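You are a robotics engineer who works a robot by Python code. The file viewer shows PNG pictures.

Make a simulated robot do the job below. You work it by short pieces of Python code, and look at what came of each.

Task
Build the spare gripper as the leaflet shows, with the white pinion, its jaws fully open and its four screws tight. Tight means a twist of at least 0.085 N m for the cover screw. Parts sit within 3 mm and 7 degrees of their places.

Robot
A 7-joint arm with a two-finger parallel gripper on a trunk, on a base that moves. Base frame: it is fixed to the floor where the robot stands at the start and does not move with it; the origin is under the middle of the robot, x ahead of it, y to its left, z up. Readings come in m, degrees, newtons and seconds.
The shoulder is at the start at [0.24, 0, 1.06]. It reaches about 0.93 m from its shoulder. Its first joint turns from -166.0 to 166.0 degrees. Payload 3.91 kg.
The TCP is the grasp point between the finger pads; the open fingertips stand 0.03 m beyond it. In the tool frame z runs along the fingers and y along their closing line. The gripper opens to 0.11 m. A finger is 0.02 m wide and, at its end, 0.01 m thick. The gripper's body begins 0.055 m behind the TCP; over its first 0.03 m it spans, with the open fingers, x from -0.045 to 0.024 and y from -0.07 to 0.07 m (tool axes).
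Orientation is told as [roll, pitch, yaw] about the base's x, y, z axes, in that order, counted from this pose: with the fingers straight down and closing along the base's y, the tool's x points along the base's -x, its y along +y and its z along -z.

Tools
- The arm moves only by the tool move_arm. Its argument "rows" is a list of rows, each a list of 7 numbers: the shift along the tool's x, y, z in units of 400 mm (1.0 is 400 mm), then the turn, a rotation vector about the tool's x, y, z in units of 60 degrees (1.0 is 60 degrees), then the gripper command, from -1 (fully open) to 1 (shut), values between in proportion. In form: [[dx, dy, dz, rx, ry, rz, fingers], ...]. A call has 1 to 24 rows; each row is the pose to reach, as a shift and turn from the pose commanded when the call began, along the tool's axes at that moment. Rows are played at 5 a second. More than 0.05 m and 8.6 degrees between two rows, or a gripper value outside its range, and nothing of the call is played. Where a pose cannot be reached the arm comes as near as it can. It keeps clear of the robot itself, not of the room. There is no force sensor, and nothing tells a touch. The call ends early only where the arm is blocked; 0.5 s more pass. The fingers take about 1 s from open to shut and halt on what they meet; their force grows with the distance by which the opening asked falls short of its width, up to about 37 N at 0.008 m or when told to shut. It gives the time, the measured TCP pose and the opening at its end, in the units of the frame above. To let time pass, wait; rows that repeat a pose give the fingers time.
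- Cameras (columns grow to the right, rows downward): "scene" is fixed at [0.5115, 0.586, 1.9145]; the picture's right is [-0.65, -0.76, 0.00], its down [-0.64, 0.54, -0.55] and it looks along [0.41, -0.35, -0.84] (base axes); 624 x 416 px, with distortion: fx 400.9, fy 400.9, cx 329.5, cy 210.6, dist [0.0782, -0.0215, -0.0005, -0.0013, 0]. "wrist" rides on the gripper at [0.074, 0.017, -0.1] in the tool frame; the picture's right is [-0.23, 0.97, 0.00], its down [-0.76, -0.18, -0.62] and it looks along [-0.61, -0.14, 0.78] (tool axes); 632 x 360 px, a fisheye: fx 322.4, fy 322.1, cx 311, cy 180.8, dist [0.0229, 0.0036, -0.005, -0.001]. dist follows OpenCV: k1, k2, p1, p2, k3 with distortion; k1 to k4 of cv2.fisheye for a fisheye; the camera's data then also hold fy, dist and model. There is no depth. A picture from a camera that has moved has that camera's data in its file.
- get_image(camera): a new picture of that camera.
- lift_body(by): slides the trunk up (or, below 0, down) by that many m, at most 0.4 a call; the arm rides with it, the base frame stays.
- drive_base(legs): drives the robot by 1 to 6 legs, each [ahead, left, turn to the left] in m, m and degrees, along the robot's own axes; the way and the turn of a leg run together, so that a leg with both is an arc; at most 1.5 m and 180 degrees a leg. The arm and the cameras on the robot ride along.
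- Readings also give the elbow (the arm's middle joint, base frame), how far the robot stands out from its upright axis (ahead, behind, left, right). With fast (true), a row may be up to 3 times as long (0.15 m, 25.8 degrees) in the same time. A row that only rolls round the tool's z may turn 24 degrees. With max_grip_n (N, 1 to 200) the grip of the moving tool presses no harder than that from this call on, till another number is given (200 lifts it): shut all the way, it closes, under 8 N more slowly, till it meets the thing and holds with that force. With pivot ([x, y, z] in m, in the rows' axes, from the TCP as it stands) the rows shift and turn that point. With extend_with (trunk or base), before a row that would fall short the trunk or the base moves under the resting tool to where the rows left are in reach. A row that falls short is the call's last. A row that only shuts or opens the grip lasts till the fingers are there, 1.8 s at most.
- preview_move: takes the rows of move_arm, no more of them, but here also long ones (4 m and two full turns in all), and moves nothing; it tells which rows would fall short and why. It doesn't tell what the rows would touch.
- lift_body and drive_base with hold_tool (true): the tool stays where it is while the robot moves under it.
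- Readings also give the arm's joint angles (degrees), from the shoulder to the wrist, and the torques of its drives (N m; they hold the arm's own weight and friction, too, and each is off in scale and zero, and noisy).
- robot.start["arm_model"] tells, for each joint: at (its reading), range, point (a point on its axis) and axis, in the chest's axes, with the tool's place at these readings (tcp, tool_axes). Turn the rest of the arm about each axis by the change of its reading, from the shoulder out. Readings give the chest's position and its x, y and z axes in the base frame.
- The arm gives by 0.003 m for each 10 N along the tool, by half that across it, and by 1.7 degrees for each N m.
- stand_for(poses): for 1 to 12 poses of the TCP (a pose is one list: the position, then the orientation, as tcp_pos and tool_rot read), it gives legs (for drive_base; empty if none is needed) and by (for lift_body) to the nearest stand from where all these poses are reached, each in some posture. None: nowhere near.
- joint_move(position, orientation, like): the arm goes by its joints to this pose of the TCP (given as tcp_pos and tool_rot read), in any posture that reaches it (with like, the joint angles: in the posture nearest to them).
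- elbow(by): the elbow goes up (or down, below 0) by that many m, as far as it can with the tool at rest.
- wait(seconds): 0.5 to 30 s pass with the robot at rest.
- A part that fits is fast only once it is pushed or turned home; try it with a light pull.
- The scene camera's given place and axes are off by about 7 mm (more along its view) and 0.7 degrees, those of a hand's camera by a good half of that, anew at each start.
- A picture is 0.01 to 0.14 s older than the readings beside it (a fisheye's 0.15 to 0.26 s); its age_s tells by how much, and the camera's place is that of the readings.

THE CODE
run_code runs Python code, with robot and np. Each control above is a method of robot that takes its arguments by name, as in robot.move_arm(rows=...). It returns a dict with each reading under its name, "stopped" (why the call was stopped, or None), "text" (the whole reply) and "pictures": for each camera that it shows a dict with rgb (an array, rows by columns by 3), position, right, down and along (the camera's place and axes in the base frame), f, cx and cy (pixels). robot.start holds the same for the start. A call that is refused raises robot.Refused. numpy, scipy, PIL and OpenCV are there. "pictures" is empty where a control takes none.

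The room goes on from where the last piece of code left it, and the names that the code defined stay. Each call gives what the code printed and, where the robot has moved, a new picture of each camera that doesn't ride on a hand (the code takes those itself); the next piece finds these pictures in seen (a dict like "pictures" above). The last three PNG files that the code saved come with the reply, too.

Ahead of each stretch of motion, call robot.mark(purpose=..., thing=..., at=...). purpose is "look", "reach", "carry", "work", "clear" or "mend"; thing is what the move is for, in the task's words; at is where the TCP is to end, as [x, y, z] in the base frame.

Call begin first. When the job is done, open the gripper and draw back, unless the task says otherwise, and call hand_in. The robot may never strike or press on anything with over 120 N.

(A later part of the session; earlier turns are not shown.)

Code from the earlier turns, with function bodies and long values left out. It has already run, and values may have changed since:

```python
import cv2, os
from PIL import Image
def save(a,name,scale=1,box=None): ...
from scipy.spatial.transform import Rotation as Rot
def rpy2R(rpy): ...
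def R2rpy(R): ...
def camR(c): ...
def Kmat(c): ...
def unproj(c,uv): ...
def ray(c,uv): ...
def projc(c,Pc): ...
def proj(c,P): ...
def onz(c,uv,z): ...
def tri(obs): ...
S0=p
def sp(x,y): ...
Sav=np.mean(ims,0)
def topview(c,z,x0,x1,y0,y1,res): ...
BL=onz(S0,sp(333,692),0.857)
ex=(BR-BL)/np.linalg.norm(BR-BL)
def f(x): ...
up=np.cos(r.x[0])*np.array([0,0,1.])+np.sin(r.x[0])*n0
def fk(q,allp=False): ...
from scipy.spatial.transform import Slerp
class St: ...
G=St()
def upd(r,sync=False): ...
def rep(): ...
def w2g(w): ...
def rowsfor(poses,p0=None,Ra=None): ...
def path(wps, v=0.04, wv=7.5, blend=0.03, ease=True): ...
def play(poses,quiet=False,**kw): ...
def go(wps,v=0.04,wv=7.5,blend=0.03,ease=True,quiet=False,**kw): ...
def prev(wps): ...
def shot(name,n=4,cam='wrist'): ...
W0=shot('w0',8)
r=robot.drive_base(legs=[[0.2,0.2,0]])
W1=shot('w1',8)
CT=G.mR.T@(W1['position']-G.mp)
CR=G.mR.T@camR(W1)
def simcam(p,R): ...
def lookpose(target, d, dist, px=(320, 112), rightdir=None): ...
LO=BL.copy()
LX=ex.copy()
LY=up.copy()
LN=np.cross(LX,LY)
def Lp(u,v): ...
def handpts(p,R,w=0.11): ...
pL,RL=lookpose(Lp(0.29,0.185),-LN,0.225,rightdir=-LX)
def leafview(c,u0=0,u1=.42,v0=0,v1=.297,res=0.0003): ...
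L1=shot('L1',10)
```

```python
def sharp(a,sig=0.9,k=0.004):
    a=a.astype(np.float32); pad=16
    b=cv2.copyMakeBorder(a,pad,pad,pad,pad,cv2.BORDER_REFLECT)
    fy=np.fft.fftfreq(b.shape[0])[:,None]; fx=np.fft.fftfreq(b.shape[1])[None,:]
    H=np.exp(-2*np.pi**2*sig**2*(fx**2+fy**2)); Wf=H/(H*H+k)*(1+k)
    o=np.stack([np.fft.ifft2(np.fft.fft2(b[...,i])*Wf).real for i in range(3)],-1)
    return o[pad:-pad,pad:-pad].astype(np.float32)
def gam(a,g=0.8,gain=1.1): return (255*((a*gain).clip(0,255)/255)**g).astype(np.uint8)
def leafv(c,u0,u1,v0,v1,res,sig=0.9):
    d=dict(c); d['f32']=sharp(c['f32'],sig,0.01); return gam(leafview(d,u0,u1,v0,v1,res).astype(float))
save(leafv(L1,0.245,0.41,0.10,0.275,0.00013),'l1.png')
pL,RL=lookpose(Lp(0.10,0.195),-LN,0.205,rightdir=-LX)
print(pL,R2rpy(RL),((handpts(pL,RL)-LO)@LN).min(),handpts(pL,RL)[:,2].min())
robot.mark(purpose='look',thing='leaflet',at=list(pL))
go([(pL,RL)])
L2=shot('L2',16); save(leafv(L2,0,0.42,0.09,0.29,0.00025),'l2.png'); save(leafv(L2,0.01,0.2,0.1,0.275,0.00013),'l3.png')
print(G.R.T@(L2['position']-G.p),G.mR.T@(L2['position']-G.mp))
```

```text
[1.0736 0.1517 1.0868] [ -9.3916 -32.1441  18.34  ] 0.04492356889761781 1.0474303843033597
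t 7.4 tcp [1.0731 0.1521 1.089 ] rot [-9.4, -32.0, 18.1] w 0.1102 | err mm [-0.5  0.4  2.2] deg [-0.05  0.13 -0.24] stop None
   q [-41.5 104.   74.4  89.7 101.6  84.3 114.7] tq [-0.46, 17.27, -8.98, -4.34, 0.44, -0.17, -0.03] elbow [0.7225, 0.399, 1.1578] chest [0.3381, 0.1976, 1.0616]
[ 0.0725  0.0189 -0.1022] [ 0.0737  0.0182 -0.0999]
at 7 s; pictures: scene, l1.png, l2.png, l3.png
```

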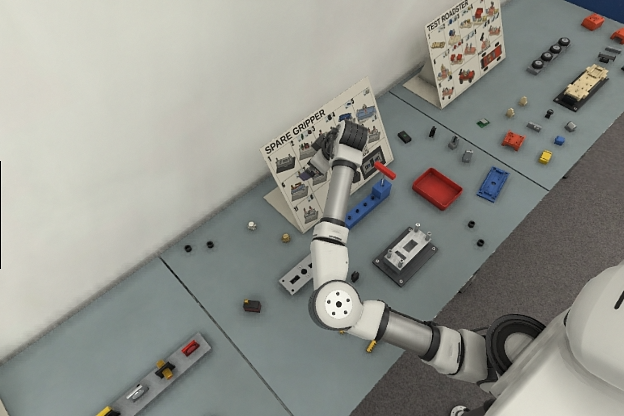

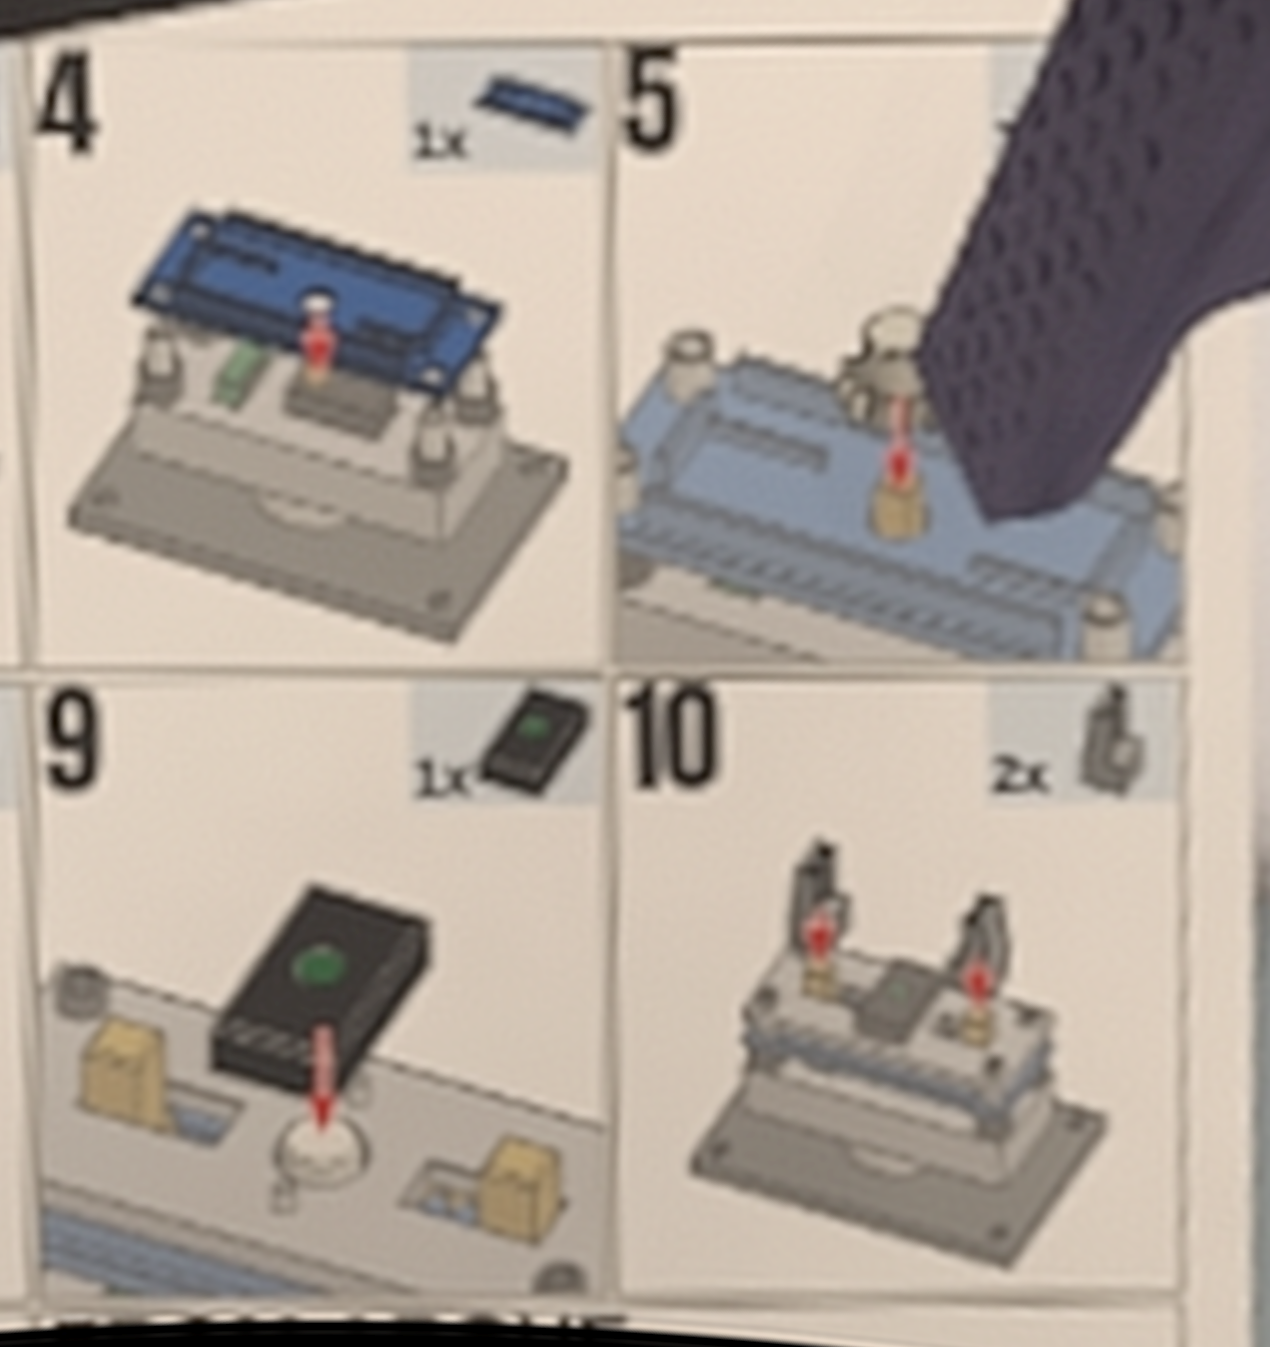

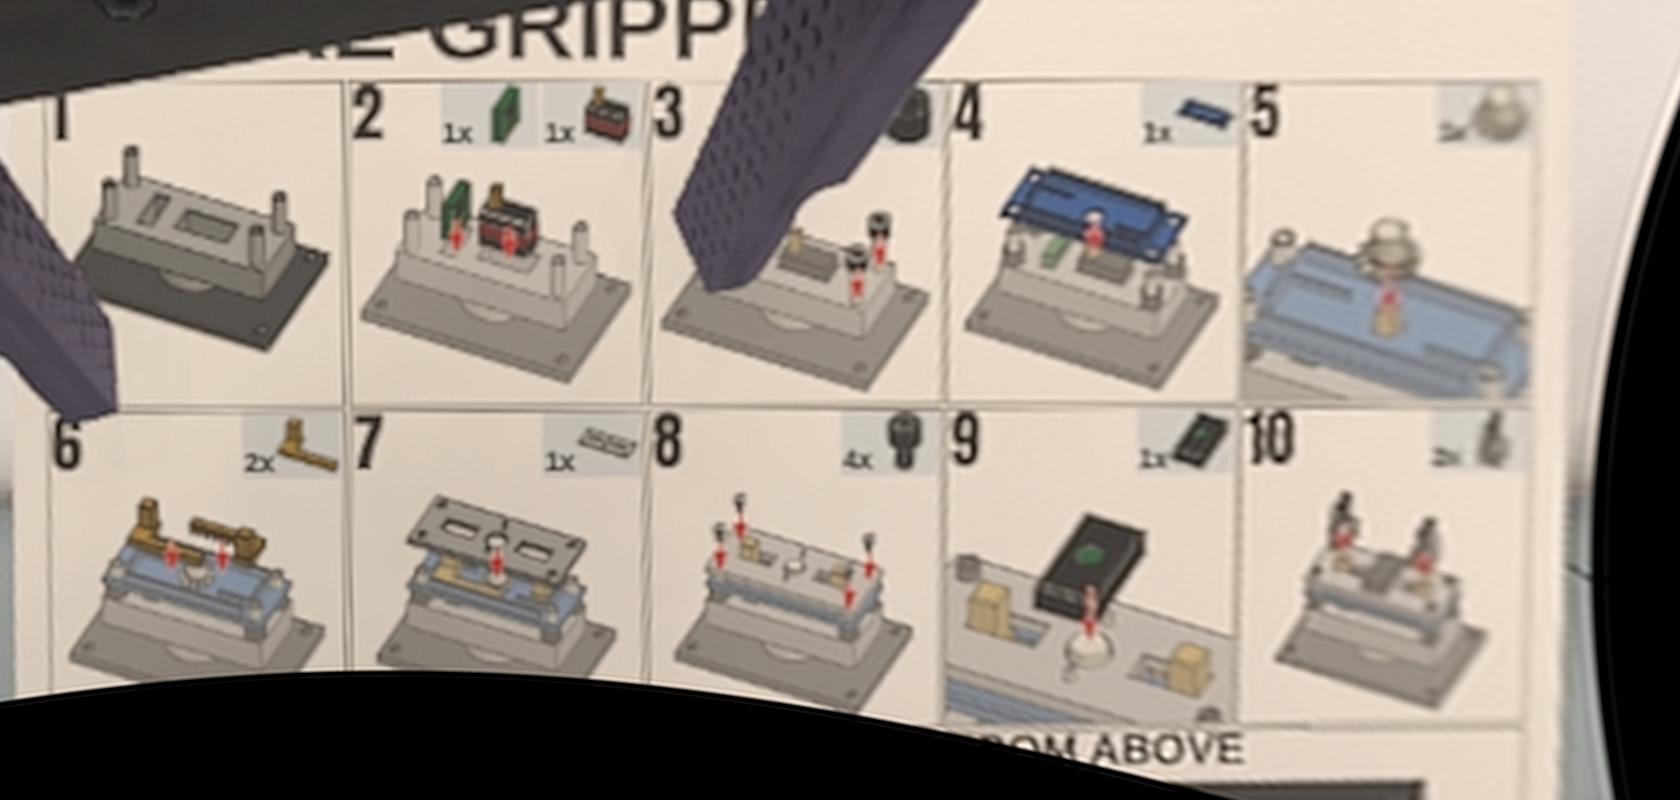

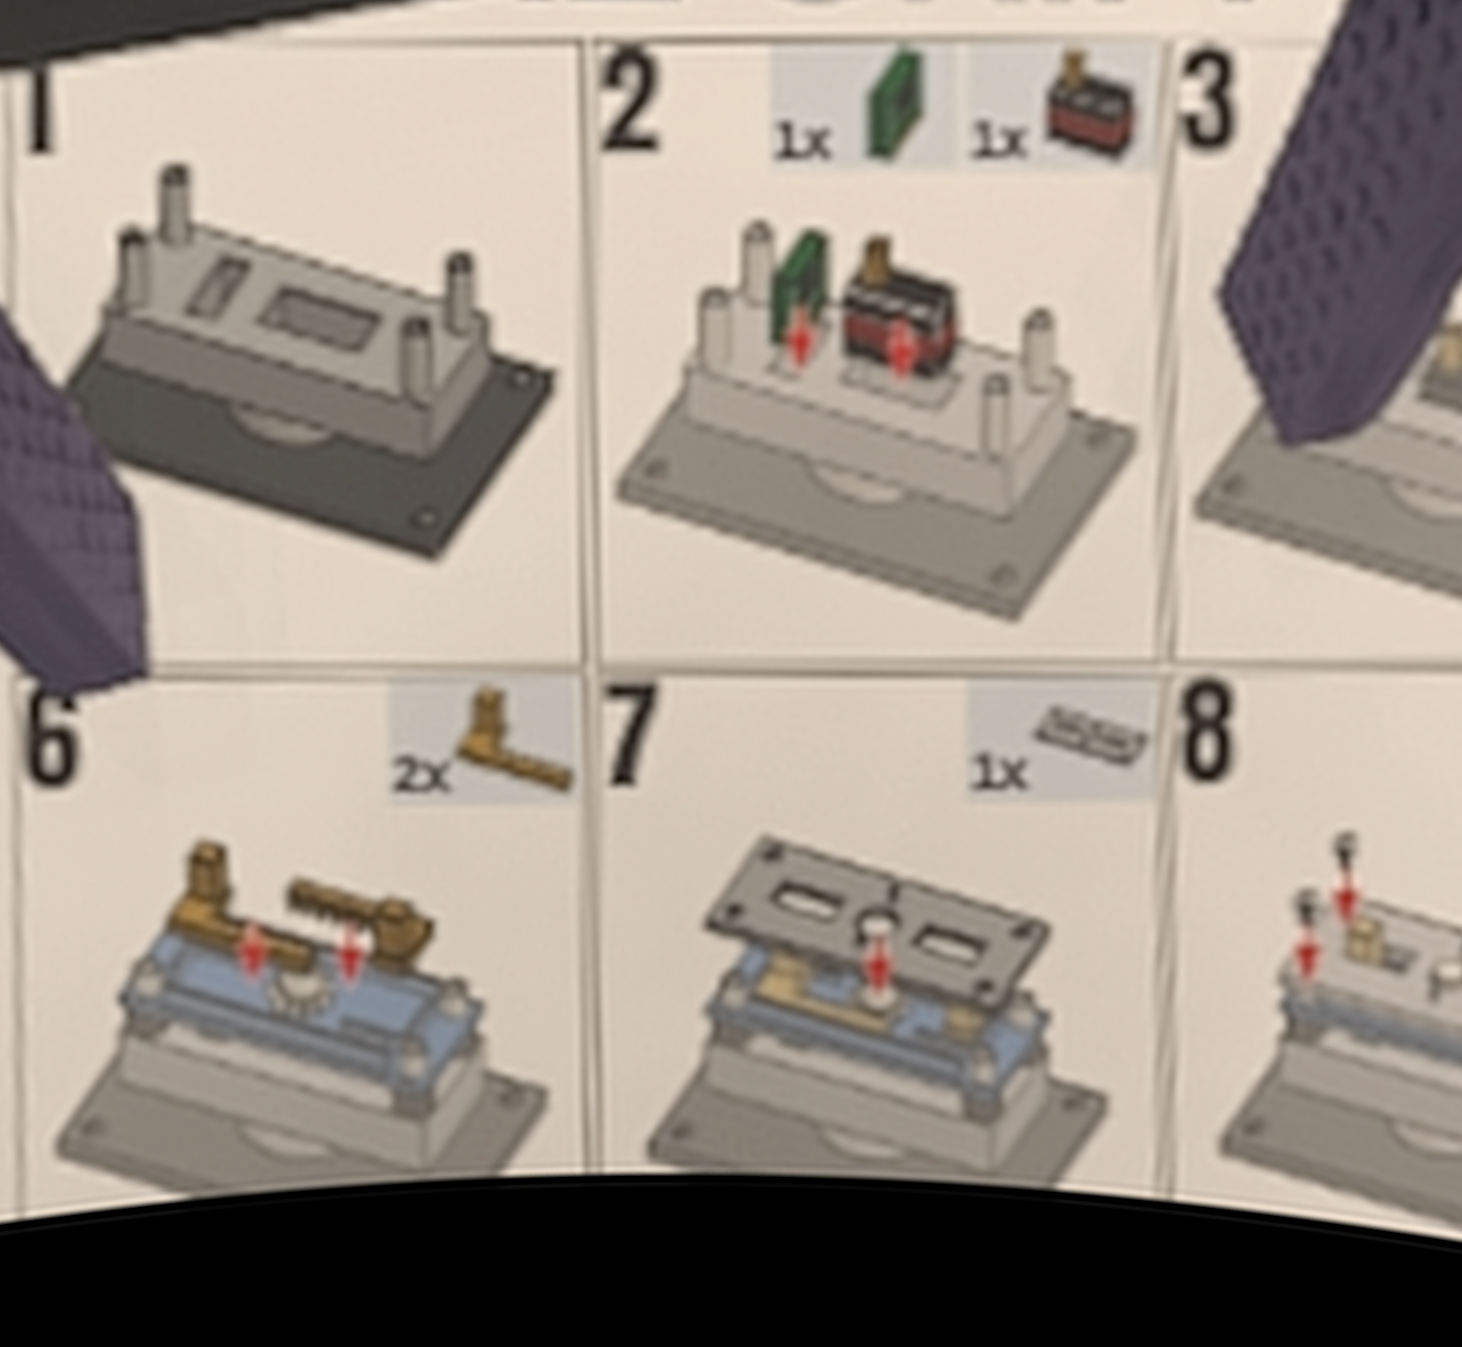

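```python
d=-LN*np.cos(0.15)-LY*np.sin(0.15)
pL,RL=lookpose(Lp(0.105,0.075),d,0.20,rightdir=-LX)
print(pL,R2rpy(RL),((handpts(pL,RL)-LO)@LN).min(),handpts(pL,RL)[:,2].min(),handpts(pL,RL)[:,1].min())
robot.mark(purpose='look',thing='leaflet',at=list(pL))
go([(pL,RL)])
L3=shot('L3',16); save(leafv(L3,0,0.42,0.0,0.19,0.00025),'l2.png'); save(leafv(L3,0.01,0.22,0.01,0.185,0.00013),'l3.png')
print(G.R.T@(L3['position']-G.p),G.mR.T@(L3['position']-G.mp))
```

```text
[1.0272 0.1437 0.988 ] [ -7.0177 -23.8085  17.2233] 0.03462931414299614 0.9494587942724352 0.06964819609134974
t 8.8 tcp [1.0279 0.1421 0.9879] rot [-7.2, -24.0, 17.2] w 0.1102 | err mm [ 0.7 -1.6 -0.1] deg [-0.1  -0.23 -0.1 ] stop None
   q [-44.4  98.   80.4  99.9 101.3  84.1 107.9] tq [-0.35, 17.28, -9.75, -4.23, 0.21, 0.03, 0.06] elbow [0.7167, 0.4218, 1.1134] chest [0.3381, 0.1977, 1.0616]
[ 0.0738  0.0173 -0.0993] [ 0.0735  0.0186 -0.1   ]
at 9 s; pictures: scene, l2.png, l3.png
```

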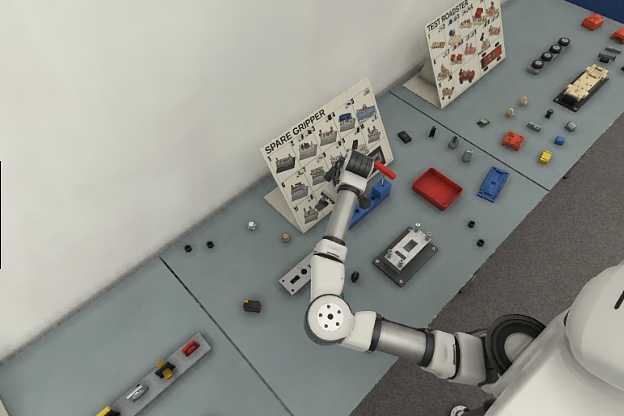

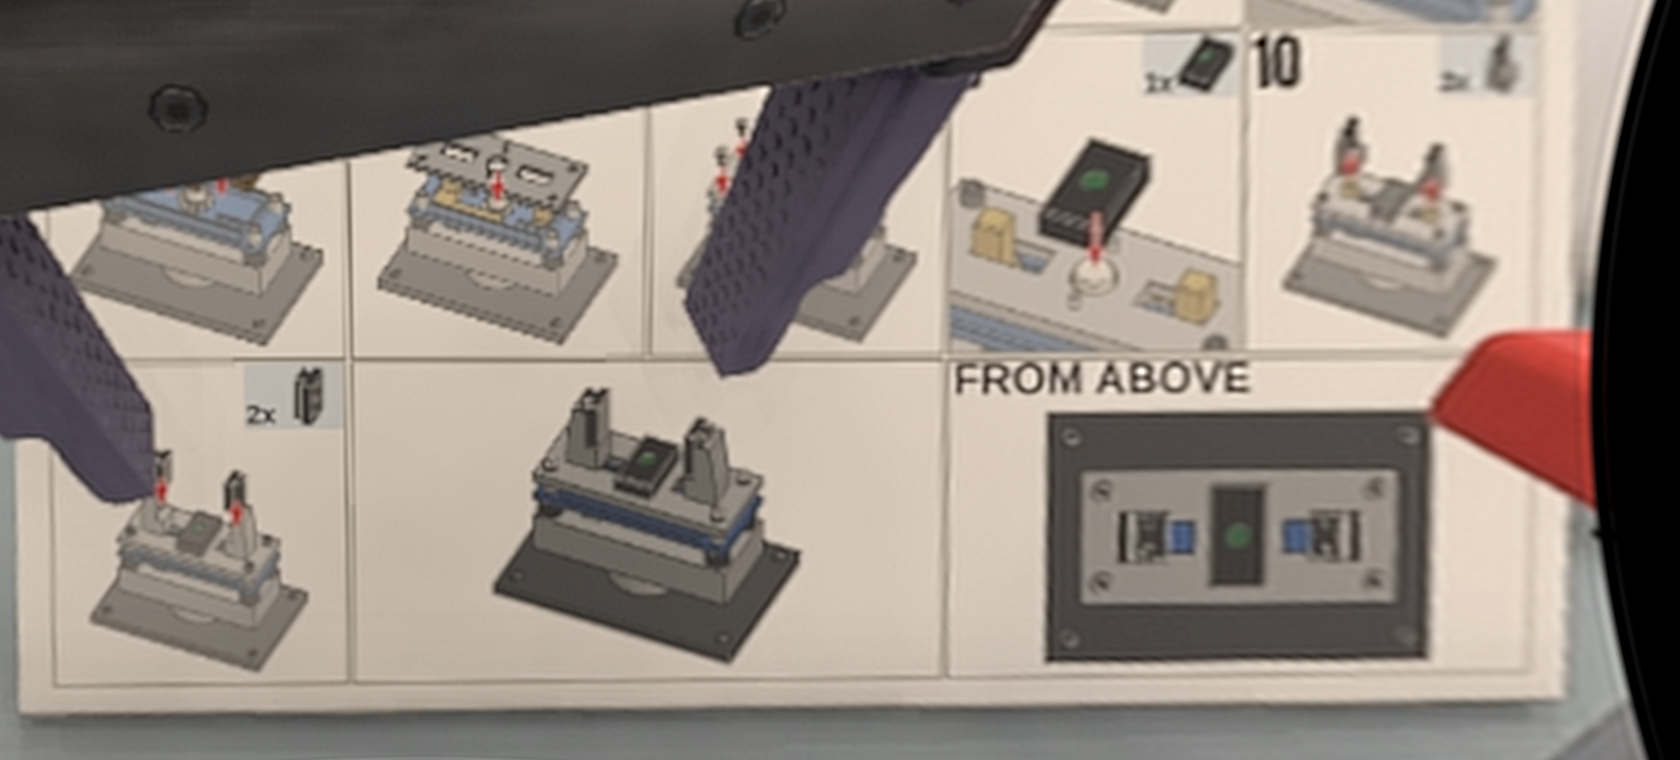

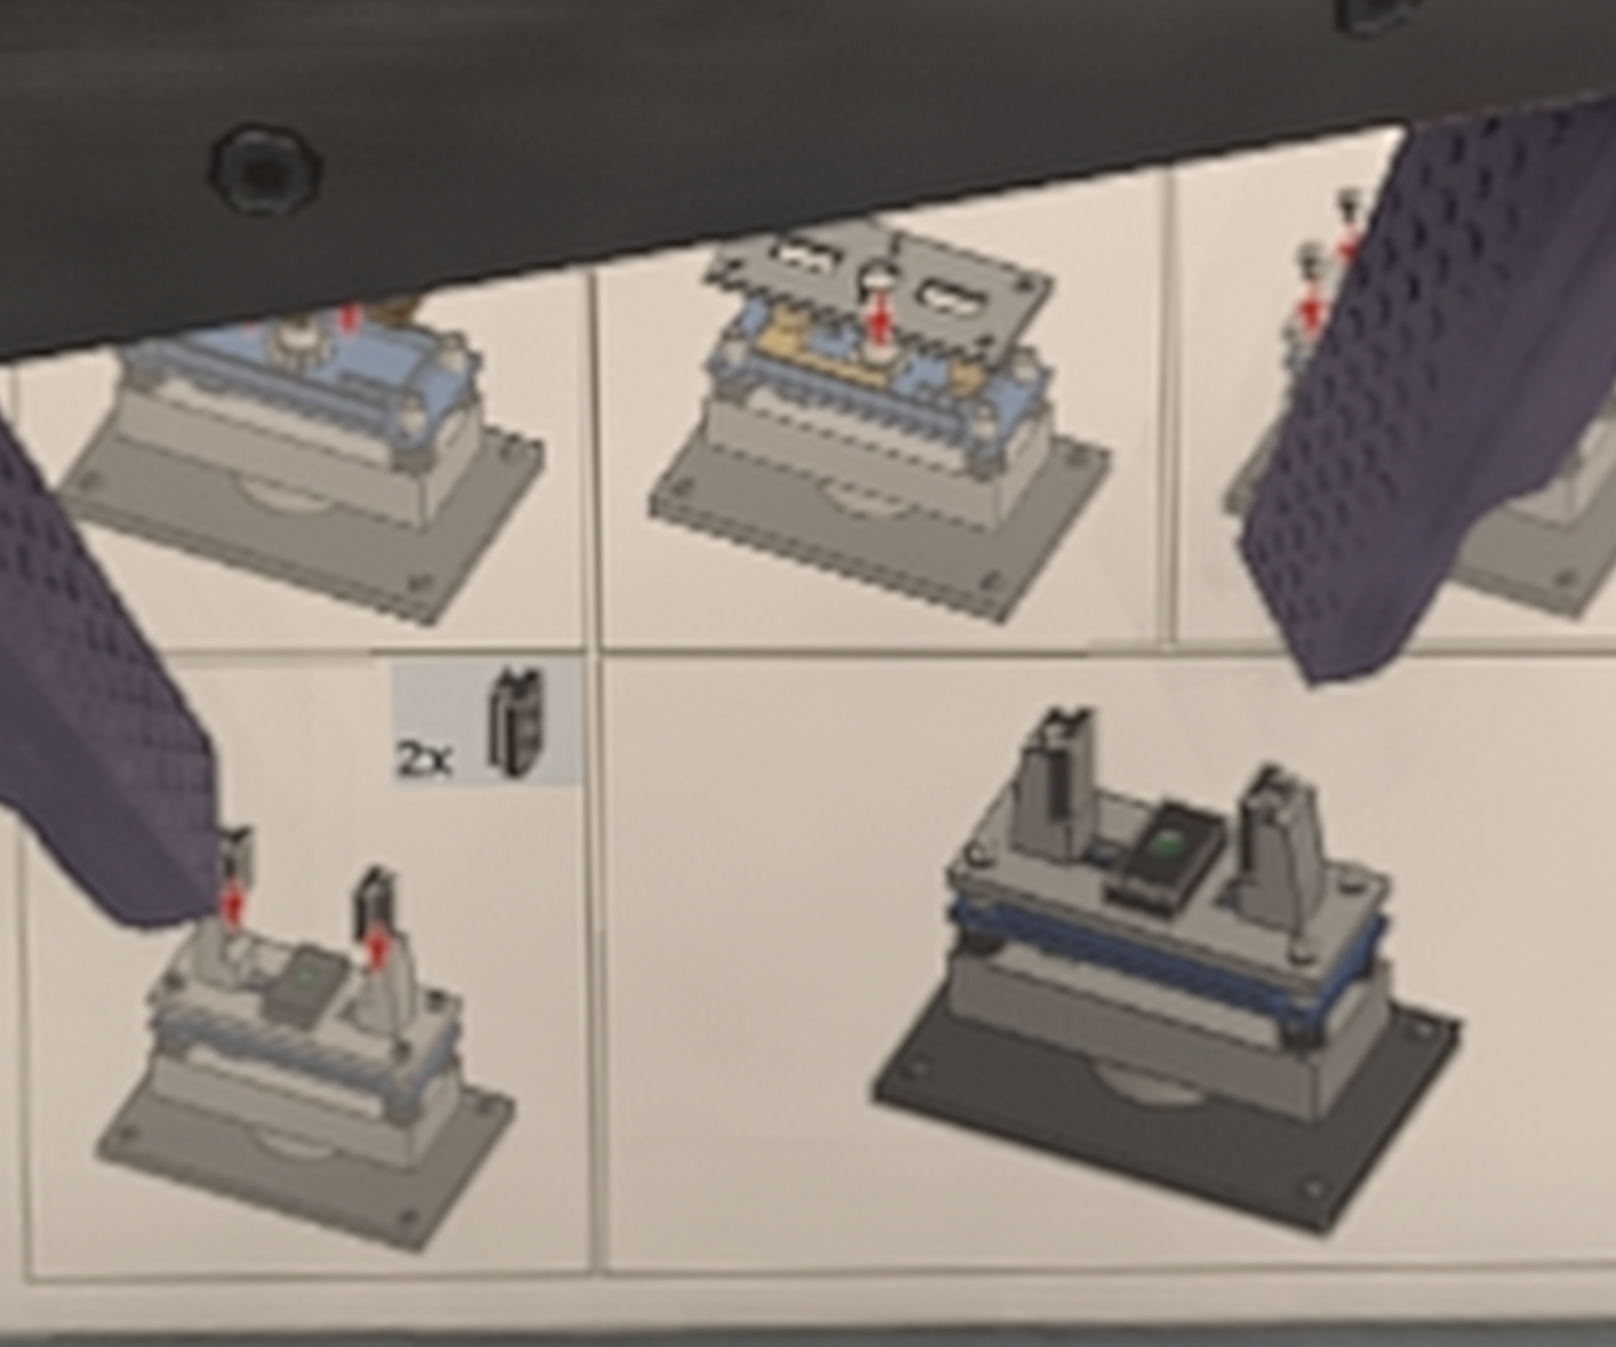

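```python
def Y(a): return rpy2R([0,0,a])
robot.mark(purpose='reach',thing='green board',at=[0.806,0.307,0.895])
go([([0.93,0.21,1.02],rpy2R([-3,-10,30]),-0.6),([0.80,0.30,0.985],Y(45),w2g(0.05))])
def show(c,name='w.png',scale=2,box=None,sig=0.9,flip=False):
    a=gam(sharp(c['f32'],sig,0.012)); save(a,name,scale,box)
A1=shot('A1',10); show(A1)
show(W1,'w1.png',8,(440,20,620,140))
```

```text
t 11.7 tcp [0.8021 0.3    0.9877] rot [-0.1, 0.1, 45.0] w 0.055 | err mm [2.1 0.  2.7] deg [-0.14 -0.    0.  ] stop None
   q [-79.6  99.5  73.2 124.2  72.5  98.1  87.6] tq [-0.76, 12.95, -7.82, -4.85, -0.06, 0.11, 0.0] elbow [0.536, 0.5393, 1.129] chest [0.3392, 0.1975, 1.0605]
at 12 s; pictures: scene, w.png, w1.png
```

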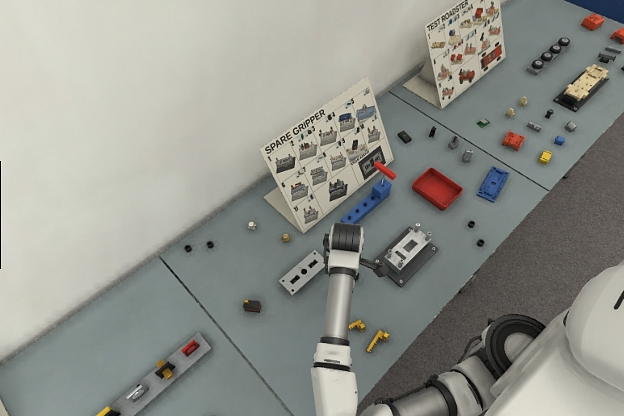

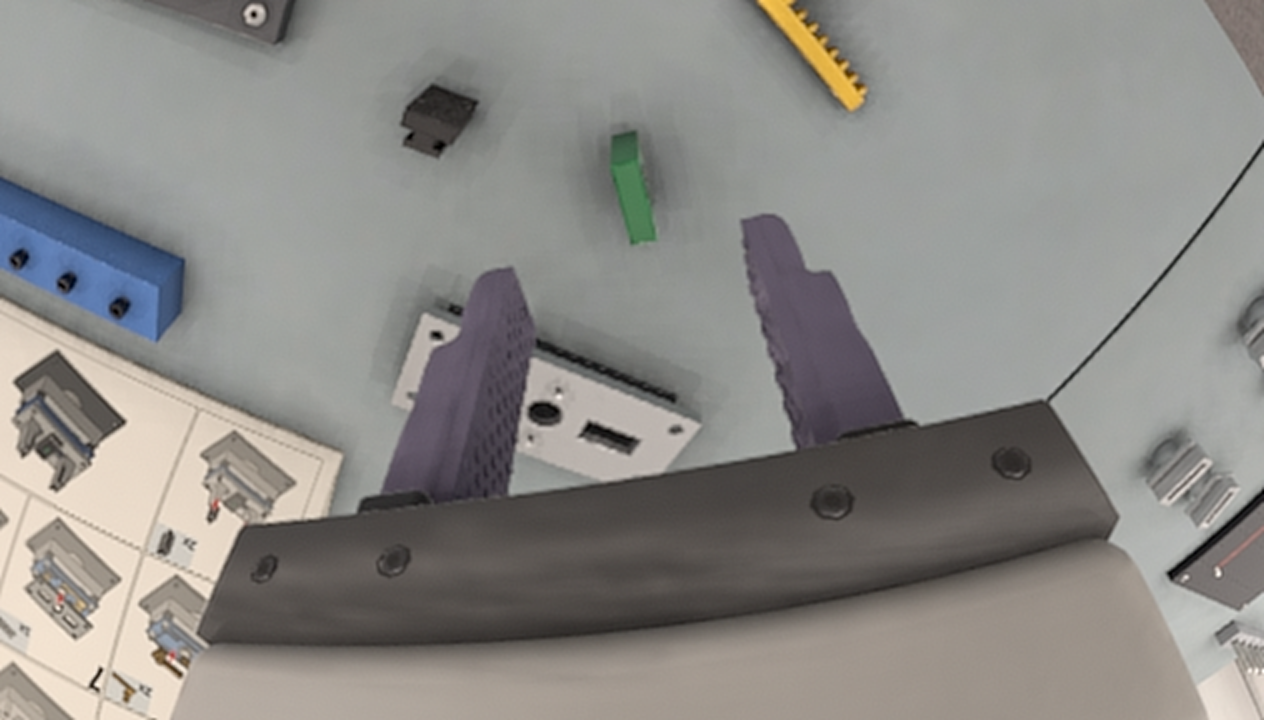

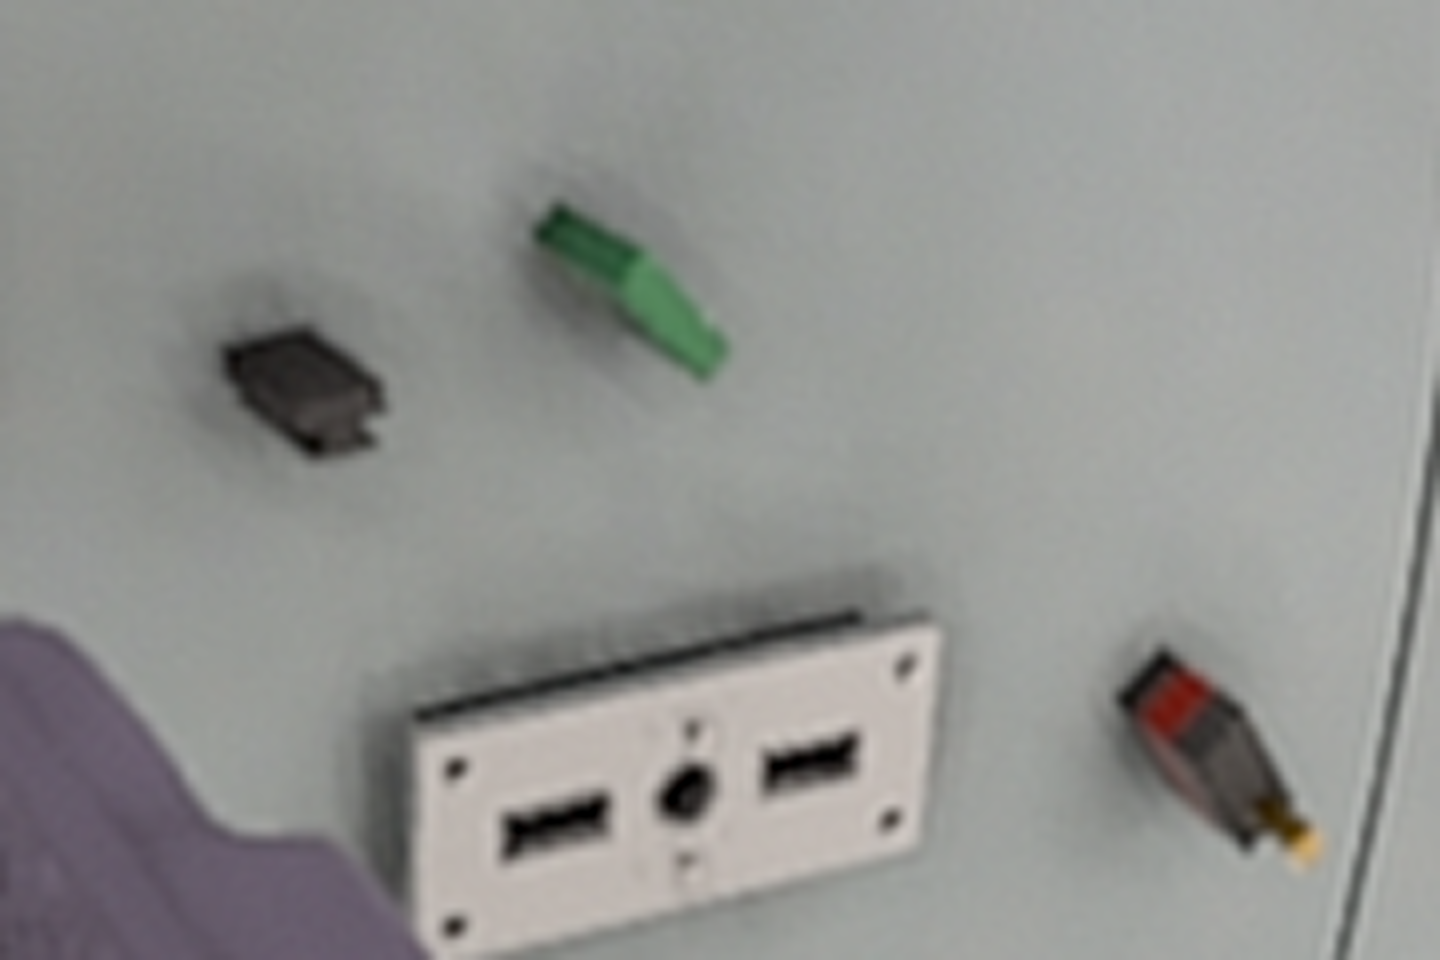

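```python
from PIL import ImageDraw
S0['f32']=Sav.astype(np.float32); G.pics['S0']=S0
def gray(c):
    if 'gr' not in c: c['gr']=c['f32'].mean(2).astype(np.float32)
    return c['gr']
def patch(c,P,e1,e2,half,res,img=None):
    t=np.arange(-half,half+1)*res; U,V=np.meshgrid(t,t)
    uv=proj(c,P+U.reshape(-1,1)*e1+V.reshape(-1,1)*e2).astype(np.float32).reshape(U.shape+(2,))
    return cv2.remap(gray(c) if img is None else img,uv[...,0],uv[...,1],cv2.INTER_CUBIC),uv
def match(cref,c,P,e1,e2,half=20,res=0.0004,srch=20):
    a,_=patch(cref,P,e1,e2,half,res); b,uv=patch(c,P,e1,e2,half+srch,res)
    m=cv2.matchTemplate(b,a,cv2.TM_CCOEFF_NORMED); _,mx,_,(x,y)=cv2.minMaxLoc(m)
    if x in(0,2*srch) or y in(0,2*srch): return None,0
    dx=0.5*(m[y,x-1]-m[y,x+1])/(m[y,x-1]-2*mx+m[y,x+1]); dy=0.5*(m[y-1,x]-m[y+1,x])/(m[y-1,x]-2*mx+m[y+1,x])
    return proj(c,P+(x+dx-srch)*res*e1+(y+dy-srch)*res*e2)[0],mx
def free(c,uv,m=12):
    # away from the picture's rim and from the hand
    u,v=uv; h,w=c['rgb'].shape[:2]
    if not(m<u<w-m and m<v<h-m): return False
    if c['model']!='fisheye': return True
    if 85<u<570 and v>262-(u-115)*0.145-m: return False
    r=c['f32'][int(v)-m:int(v)+m,int(u)-m:int(u)+m].reshape(-1,3)
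    return ((r[:,2]>r[:,1]+9)&(r[:,0]>r[:,1]+4)&(r[:,2]>r[:,0])).sum()<5
OBS={}  # point -> {view: uv}
P3={}
k=0
for u in np.arange(0.012,0.42,0.018):
  for v in np.arange(0.012,0.29,0.018):
    P=Lp(u,v); vs=[n for n in('L1','L2','L3','A1','w1') if free(G.pics[n],proj(G.pics[n],P)[0],16)]
    if len(vs)<2: continue
    vs.sort(key=lambda n:np.linalg.norm(G.pics[n]['position']-P)); ref=G.pics[vs[0]]
    a,_=patch(ref,P,LX,LY,20,0.0004); gx=cv2.Sobel(a,cv2.CV_32F,1,0); gy=cv2.Sobel(a,cv2.CV_32F,0,1)
    ev=np.linalg.eigvalsh([[np.mean(gx*gx),np.mean(gx*gy)],[np.mean(gx*gy),np.mean(gy*gy)]])
    if ev[0]<150: continue
    o={vs[0]:proj(ref,P)[0]}
    for n in vs[1:]:
        uv,s=match(ref,G.pics[n],P,LX,LY,20,0.0004,18)
        if s>0.9: o[n]=uv
    if len(o)>1: OBS['lf%d'%k]=o; P3['lf%d'%k]=P; k+=1
print(k,{n:sum(n in o for o in OBS.values()) for n in G.pics})
def zoom(c,box,scale=8,name='z.png',marks=None,lines=None,sig=0.9,g=0.8,gain=1.1,ret=False,step=10):
    x0,y0,x1,y1=[int(round(b)) for b in box]; h,w=c['rgb'].shape[:2]; x0=max(x0,0);y0=max(y0,0);x1=min(x1,w);y1=min(y1,h)
    if 'sh' not in c or c.get('shsig')!=sig: c['sh']=sharp(c['f32'],sig,0.012) if sig>0 else c['f32']; c['shsig']=sig
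    a=gam(cv2.resize(c['sh'][y0:y1,x0:x1],None,fx=scale,fy=scale,interpolation=cv2.INTER_CUBIC),g,gain)
    T=lambda p:((np.asarray(p)-[x0,y0]+.5)*scale-.5)
    a=np.ascontiguousarray(a)
    for L in (lines or []):
        col=(255,0,255)
        if isinstance(L,tuple): L,col=L
        cv2.polylines(a,[(T(L)*16).astype(np.int32)],False,col,1,cv2.LINE_AA,4)
    for m in (marks if marks is not None else []):
        p=T(m); cv2.drawMarker(a,(int(round(p[0])),int(round(p[1]))),(0,255,255),cv2.MARKER_CROSS,9,1)
    for x in range(-(-x0//step)*step,x1,step):
        p=int(T([x,0])[0]); cv2.line(a,(p,0),(p,6),(255,255,0),1); cv2.putText(a,str(x),(p-12,18),0,0.38,(255,255,0),1)
    for y in range(-(-y0//step)*step,y1,step):
        p=int(T([0,y])[1]); cv2.line(a,(0,p),(6,p),(255,255,0),1); cv2.putText(a,str(y),(8,p+4),0,0.38,(255,255,0),1)
    if ret: return a
    Image.fromarray(a).save(name); print(name,'px = (X+.5)/%g-.5+%d, (Y+.5)/%g-.5+%d'%(scale,x0,scale,y0))
def zp(X,Y,scale,x0,y0): return np.array([(X+.5)/scale-.5+x0,(Y+.5)/scale-.5+y0])
zoom(W1,(290,0,450,115),9,'z1.png')
zoom(A1,(180,30,370,250),6,'z2.png')
```

```text
9 {'w0': 0, 'w1': 0, 'L1': 2, 'L2': 5, 'L3': 7, 'A1': 6, 'S0': 0}
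z1.png px = (X+.5)/9-.5+290, (Y+.5)/9-.5+0
z2.png px = (X+.5)/6-.5+180, (Y+.5)/6-.5+30
at 12 s; pictures: z1.png, z2.png
```

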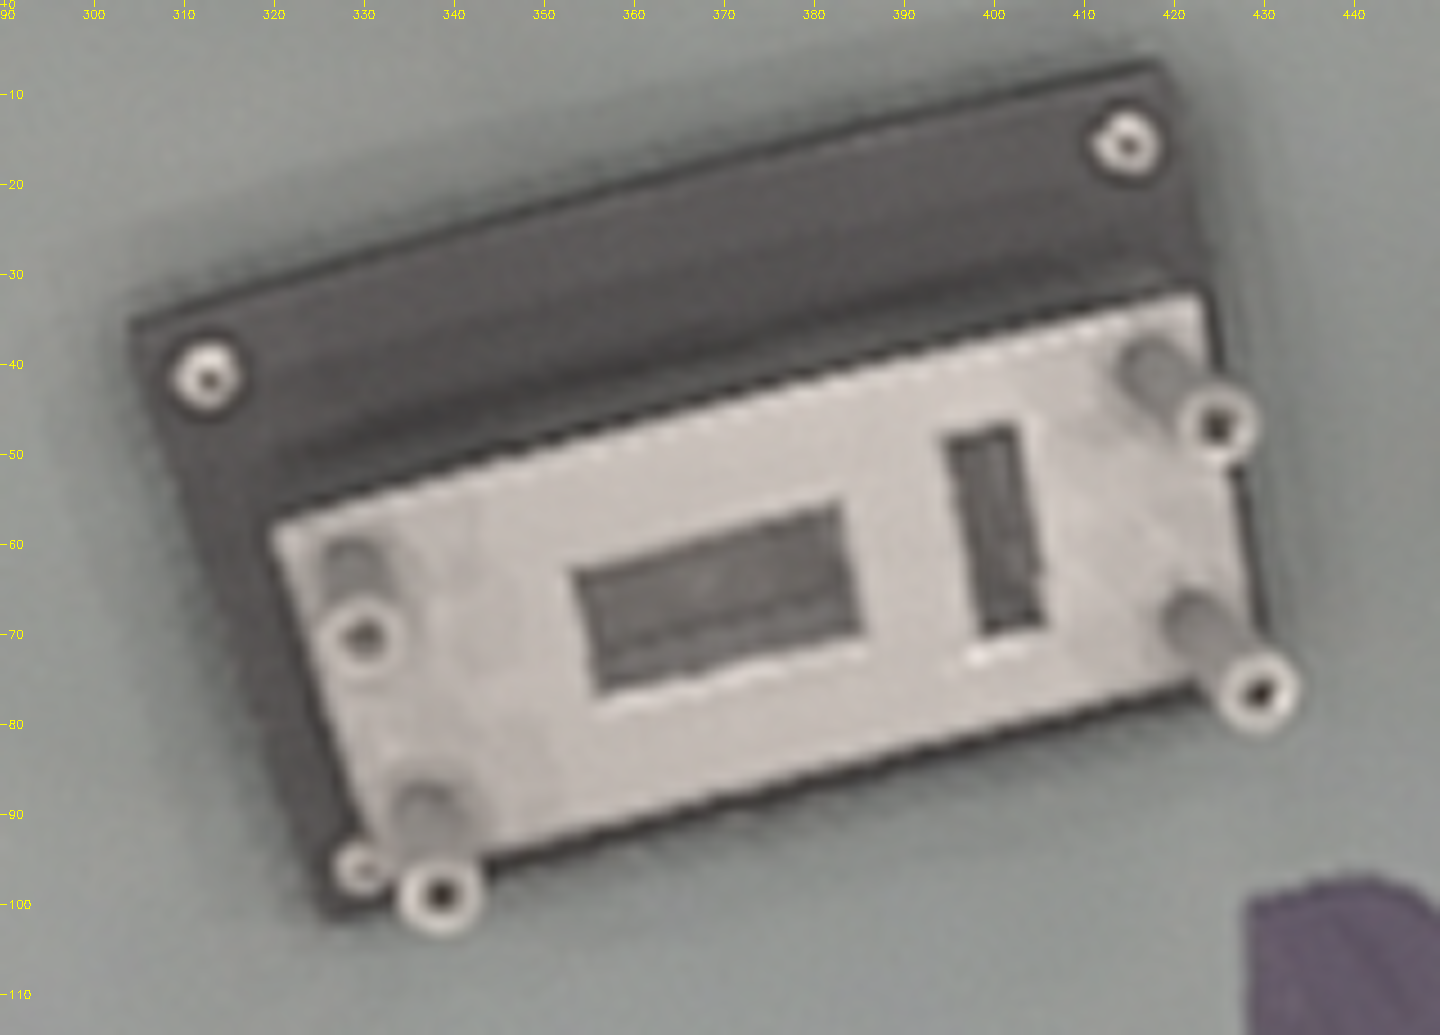

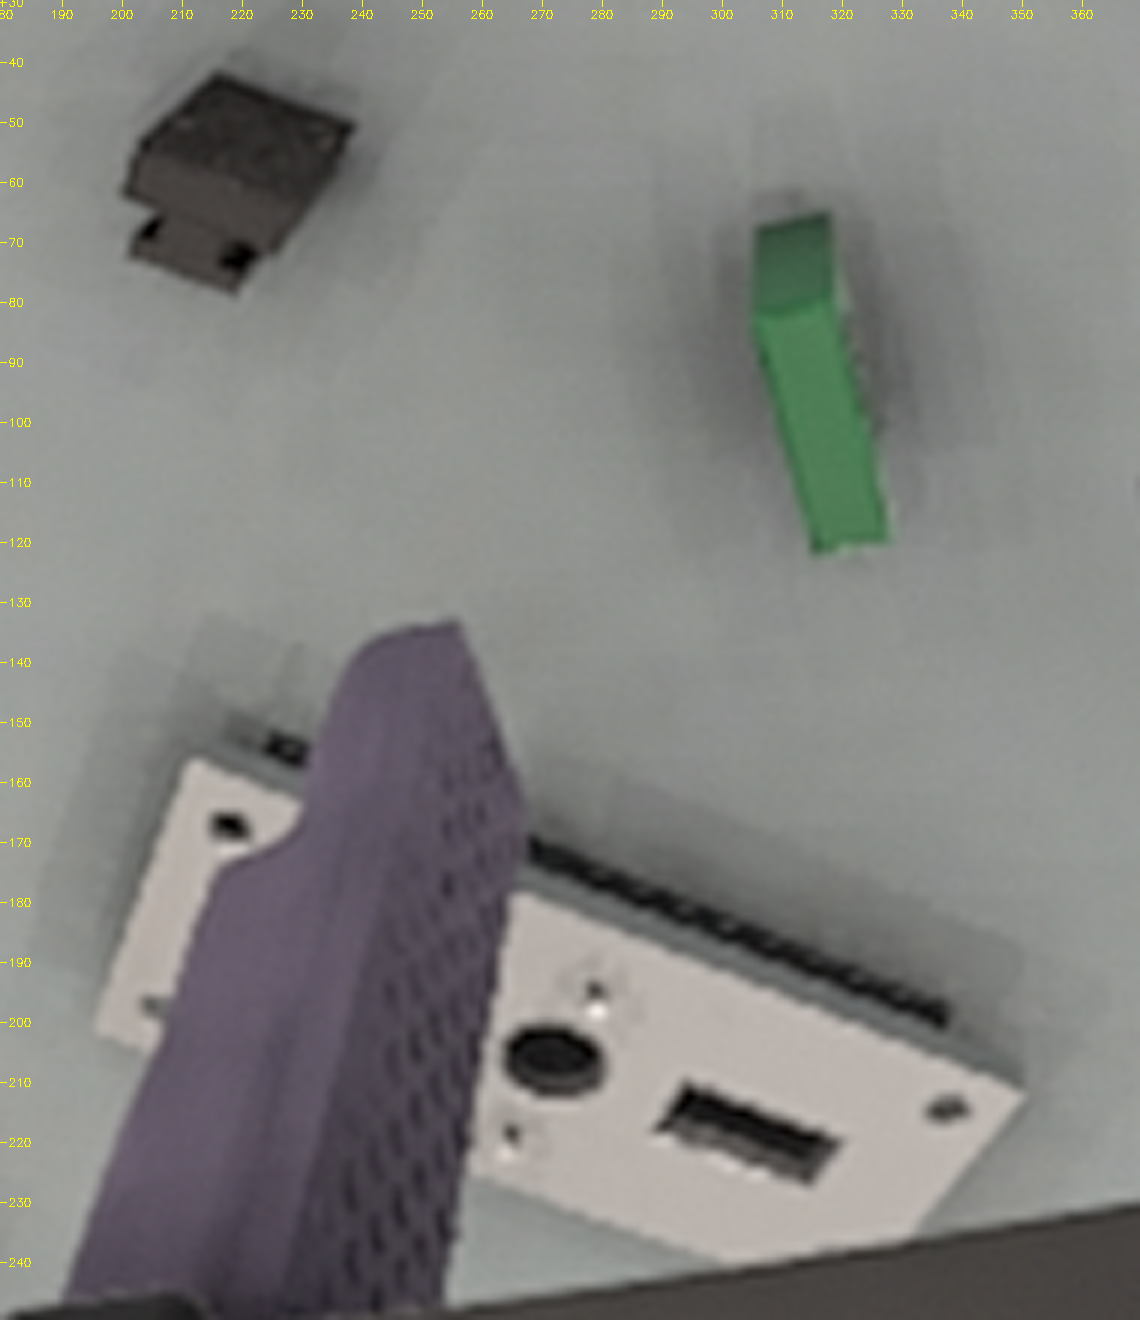

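```python
def free(c,uv,m=12):
    u,v=uv; h,w=c['rgb'].shape[:2]
    if not(m<u<w-m and m<v<h-m): return False
    if c['model']!='fisheye': return True
    if 85<u<570 and v>262-(u-115)*0.145-m: return False
    r=c['f32'][int(v)-m:int(v)+m,int(u)-m:int(u)+m].reshape(-1,3)
    return ((r[:,2]>r[:,1]+7)&(r[:,0]>r[:,1]+4)&(r[:,2]>r[:,0])&(r[:,1]<100)).sum()<12
OBS={};P3={};k=0
for u in np.arange(0.012,0.42,0.012):
  for v in np.arange(0.012,0.29,0.012):
    P=Lp(u,v); vs=[n for n in('L1','L2','L3','A1','w1') if free(G.pics[n],proj(G.pics[n],P)[0],12)]
    if len(vs)<2: continue
    vs.sort(key=lambda n:np.linalg.norm(G.pics[n]['position']-P)); ref=G.pics[vs[0]]
    a,_=patch(ref,P,LX,LY,20,0.0004); gx=cv2.Sobel(a,cv2.CV_32F,1,0); gy=cv2.Sobel(a,cv2.CV_32F,0,1)
    ev=np.linalg.eigvalsh([[np.mean(gx*gx),np.mean(gx*gy)],[np.mean(gx*gy),np.mean(gy*gy)]])
    if ev[0]<40: continue
    o={vs[0]:proj(ref,P)[0]}
    for n in vs[1:]:
        uv,s=match(ref,G.pics[n],P,LX,LY,20,0.0004,25)
        if s>0.9: o[n]=uv
    if len(o)>1: OBS['lf%d'%k]=o; P3['lf%d'%k]=P; k+=1
print(k,{n:sum(n in o for o in OBS.values()) for n in G.pics})
zoom(S0,(270,170,450,310),8,'z1.png',sig=0.5)
zoom(A1,(0,0,180,180),6,'z2.png')
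zoom(W1,(310,90,570,200),6,'z3.png')
```

```text
155 {'w0': 0, 'w1': 12, 'L1': 64, 'L2': 91, 'L3': 95, 'A1': 73, 'S0': 0}
z1.png px = (X+.5)/8-.5+270, (Y+.5)/8-.5+170
z2.png px = (X+.5)/6-.5+0, (Y+.5)/6-.5+0
z3.png px = (X+.5)/6-.5+310, (Y+.5)/6-.5+90
at 12 s; pictures: z1.png, z2.png, z3.png
```

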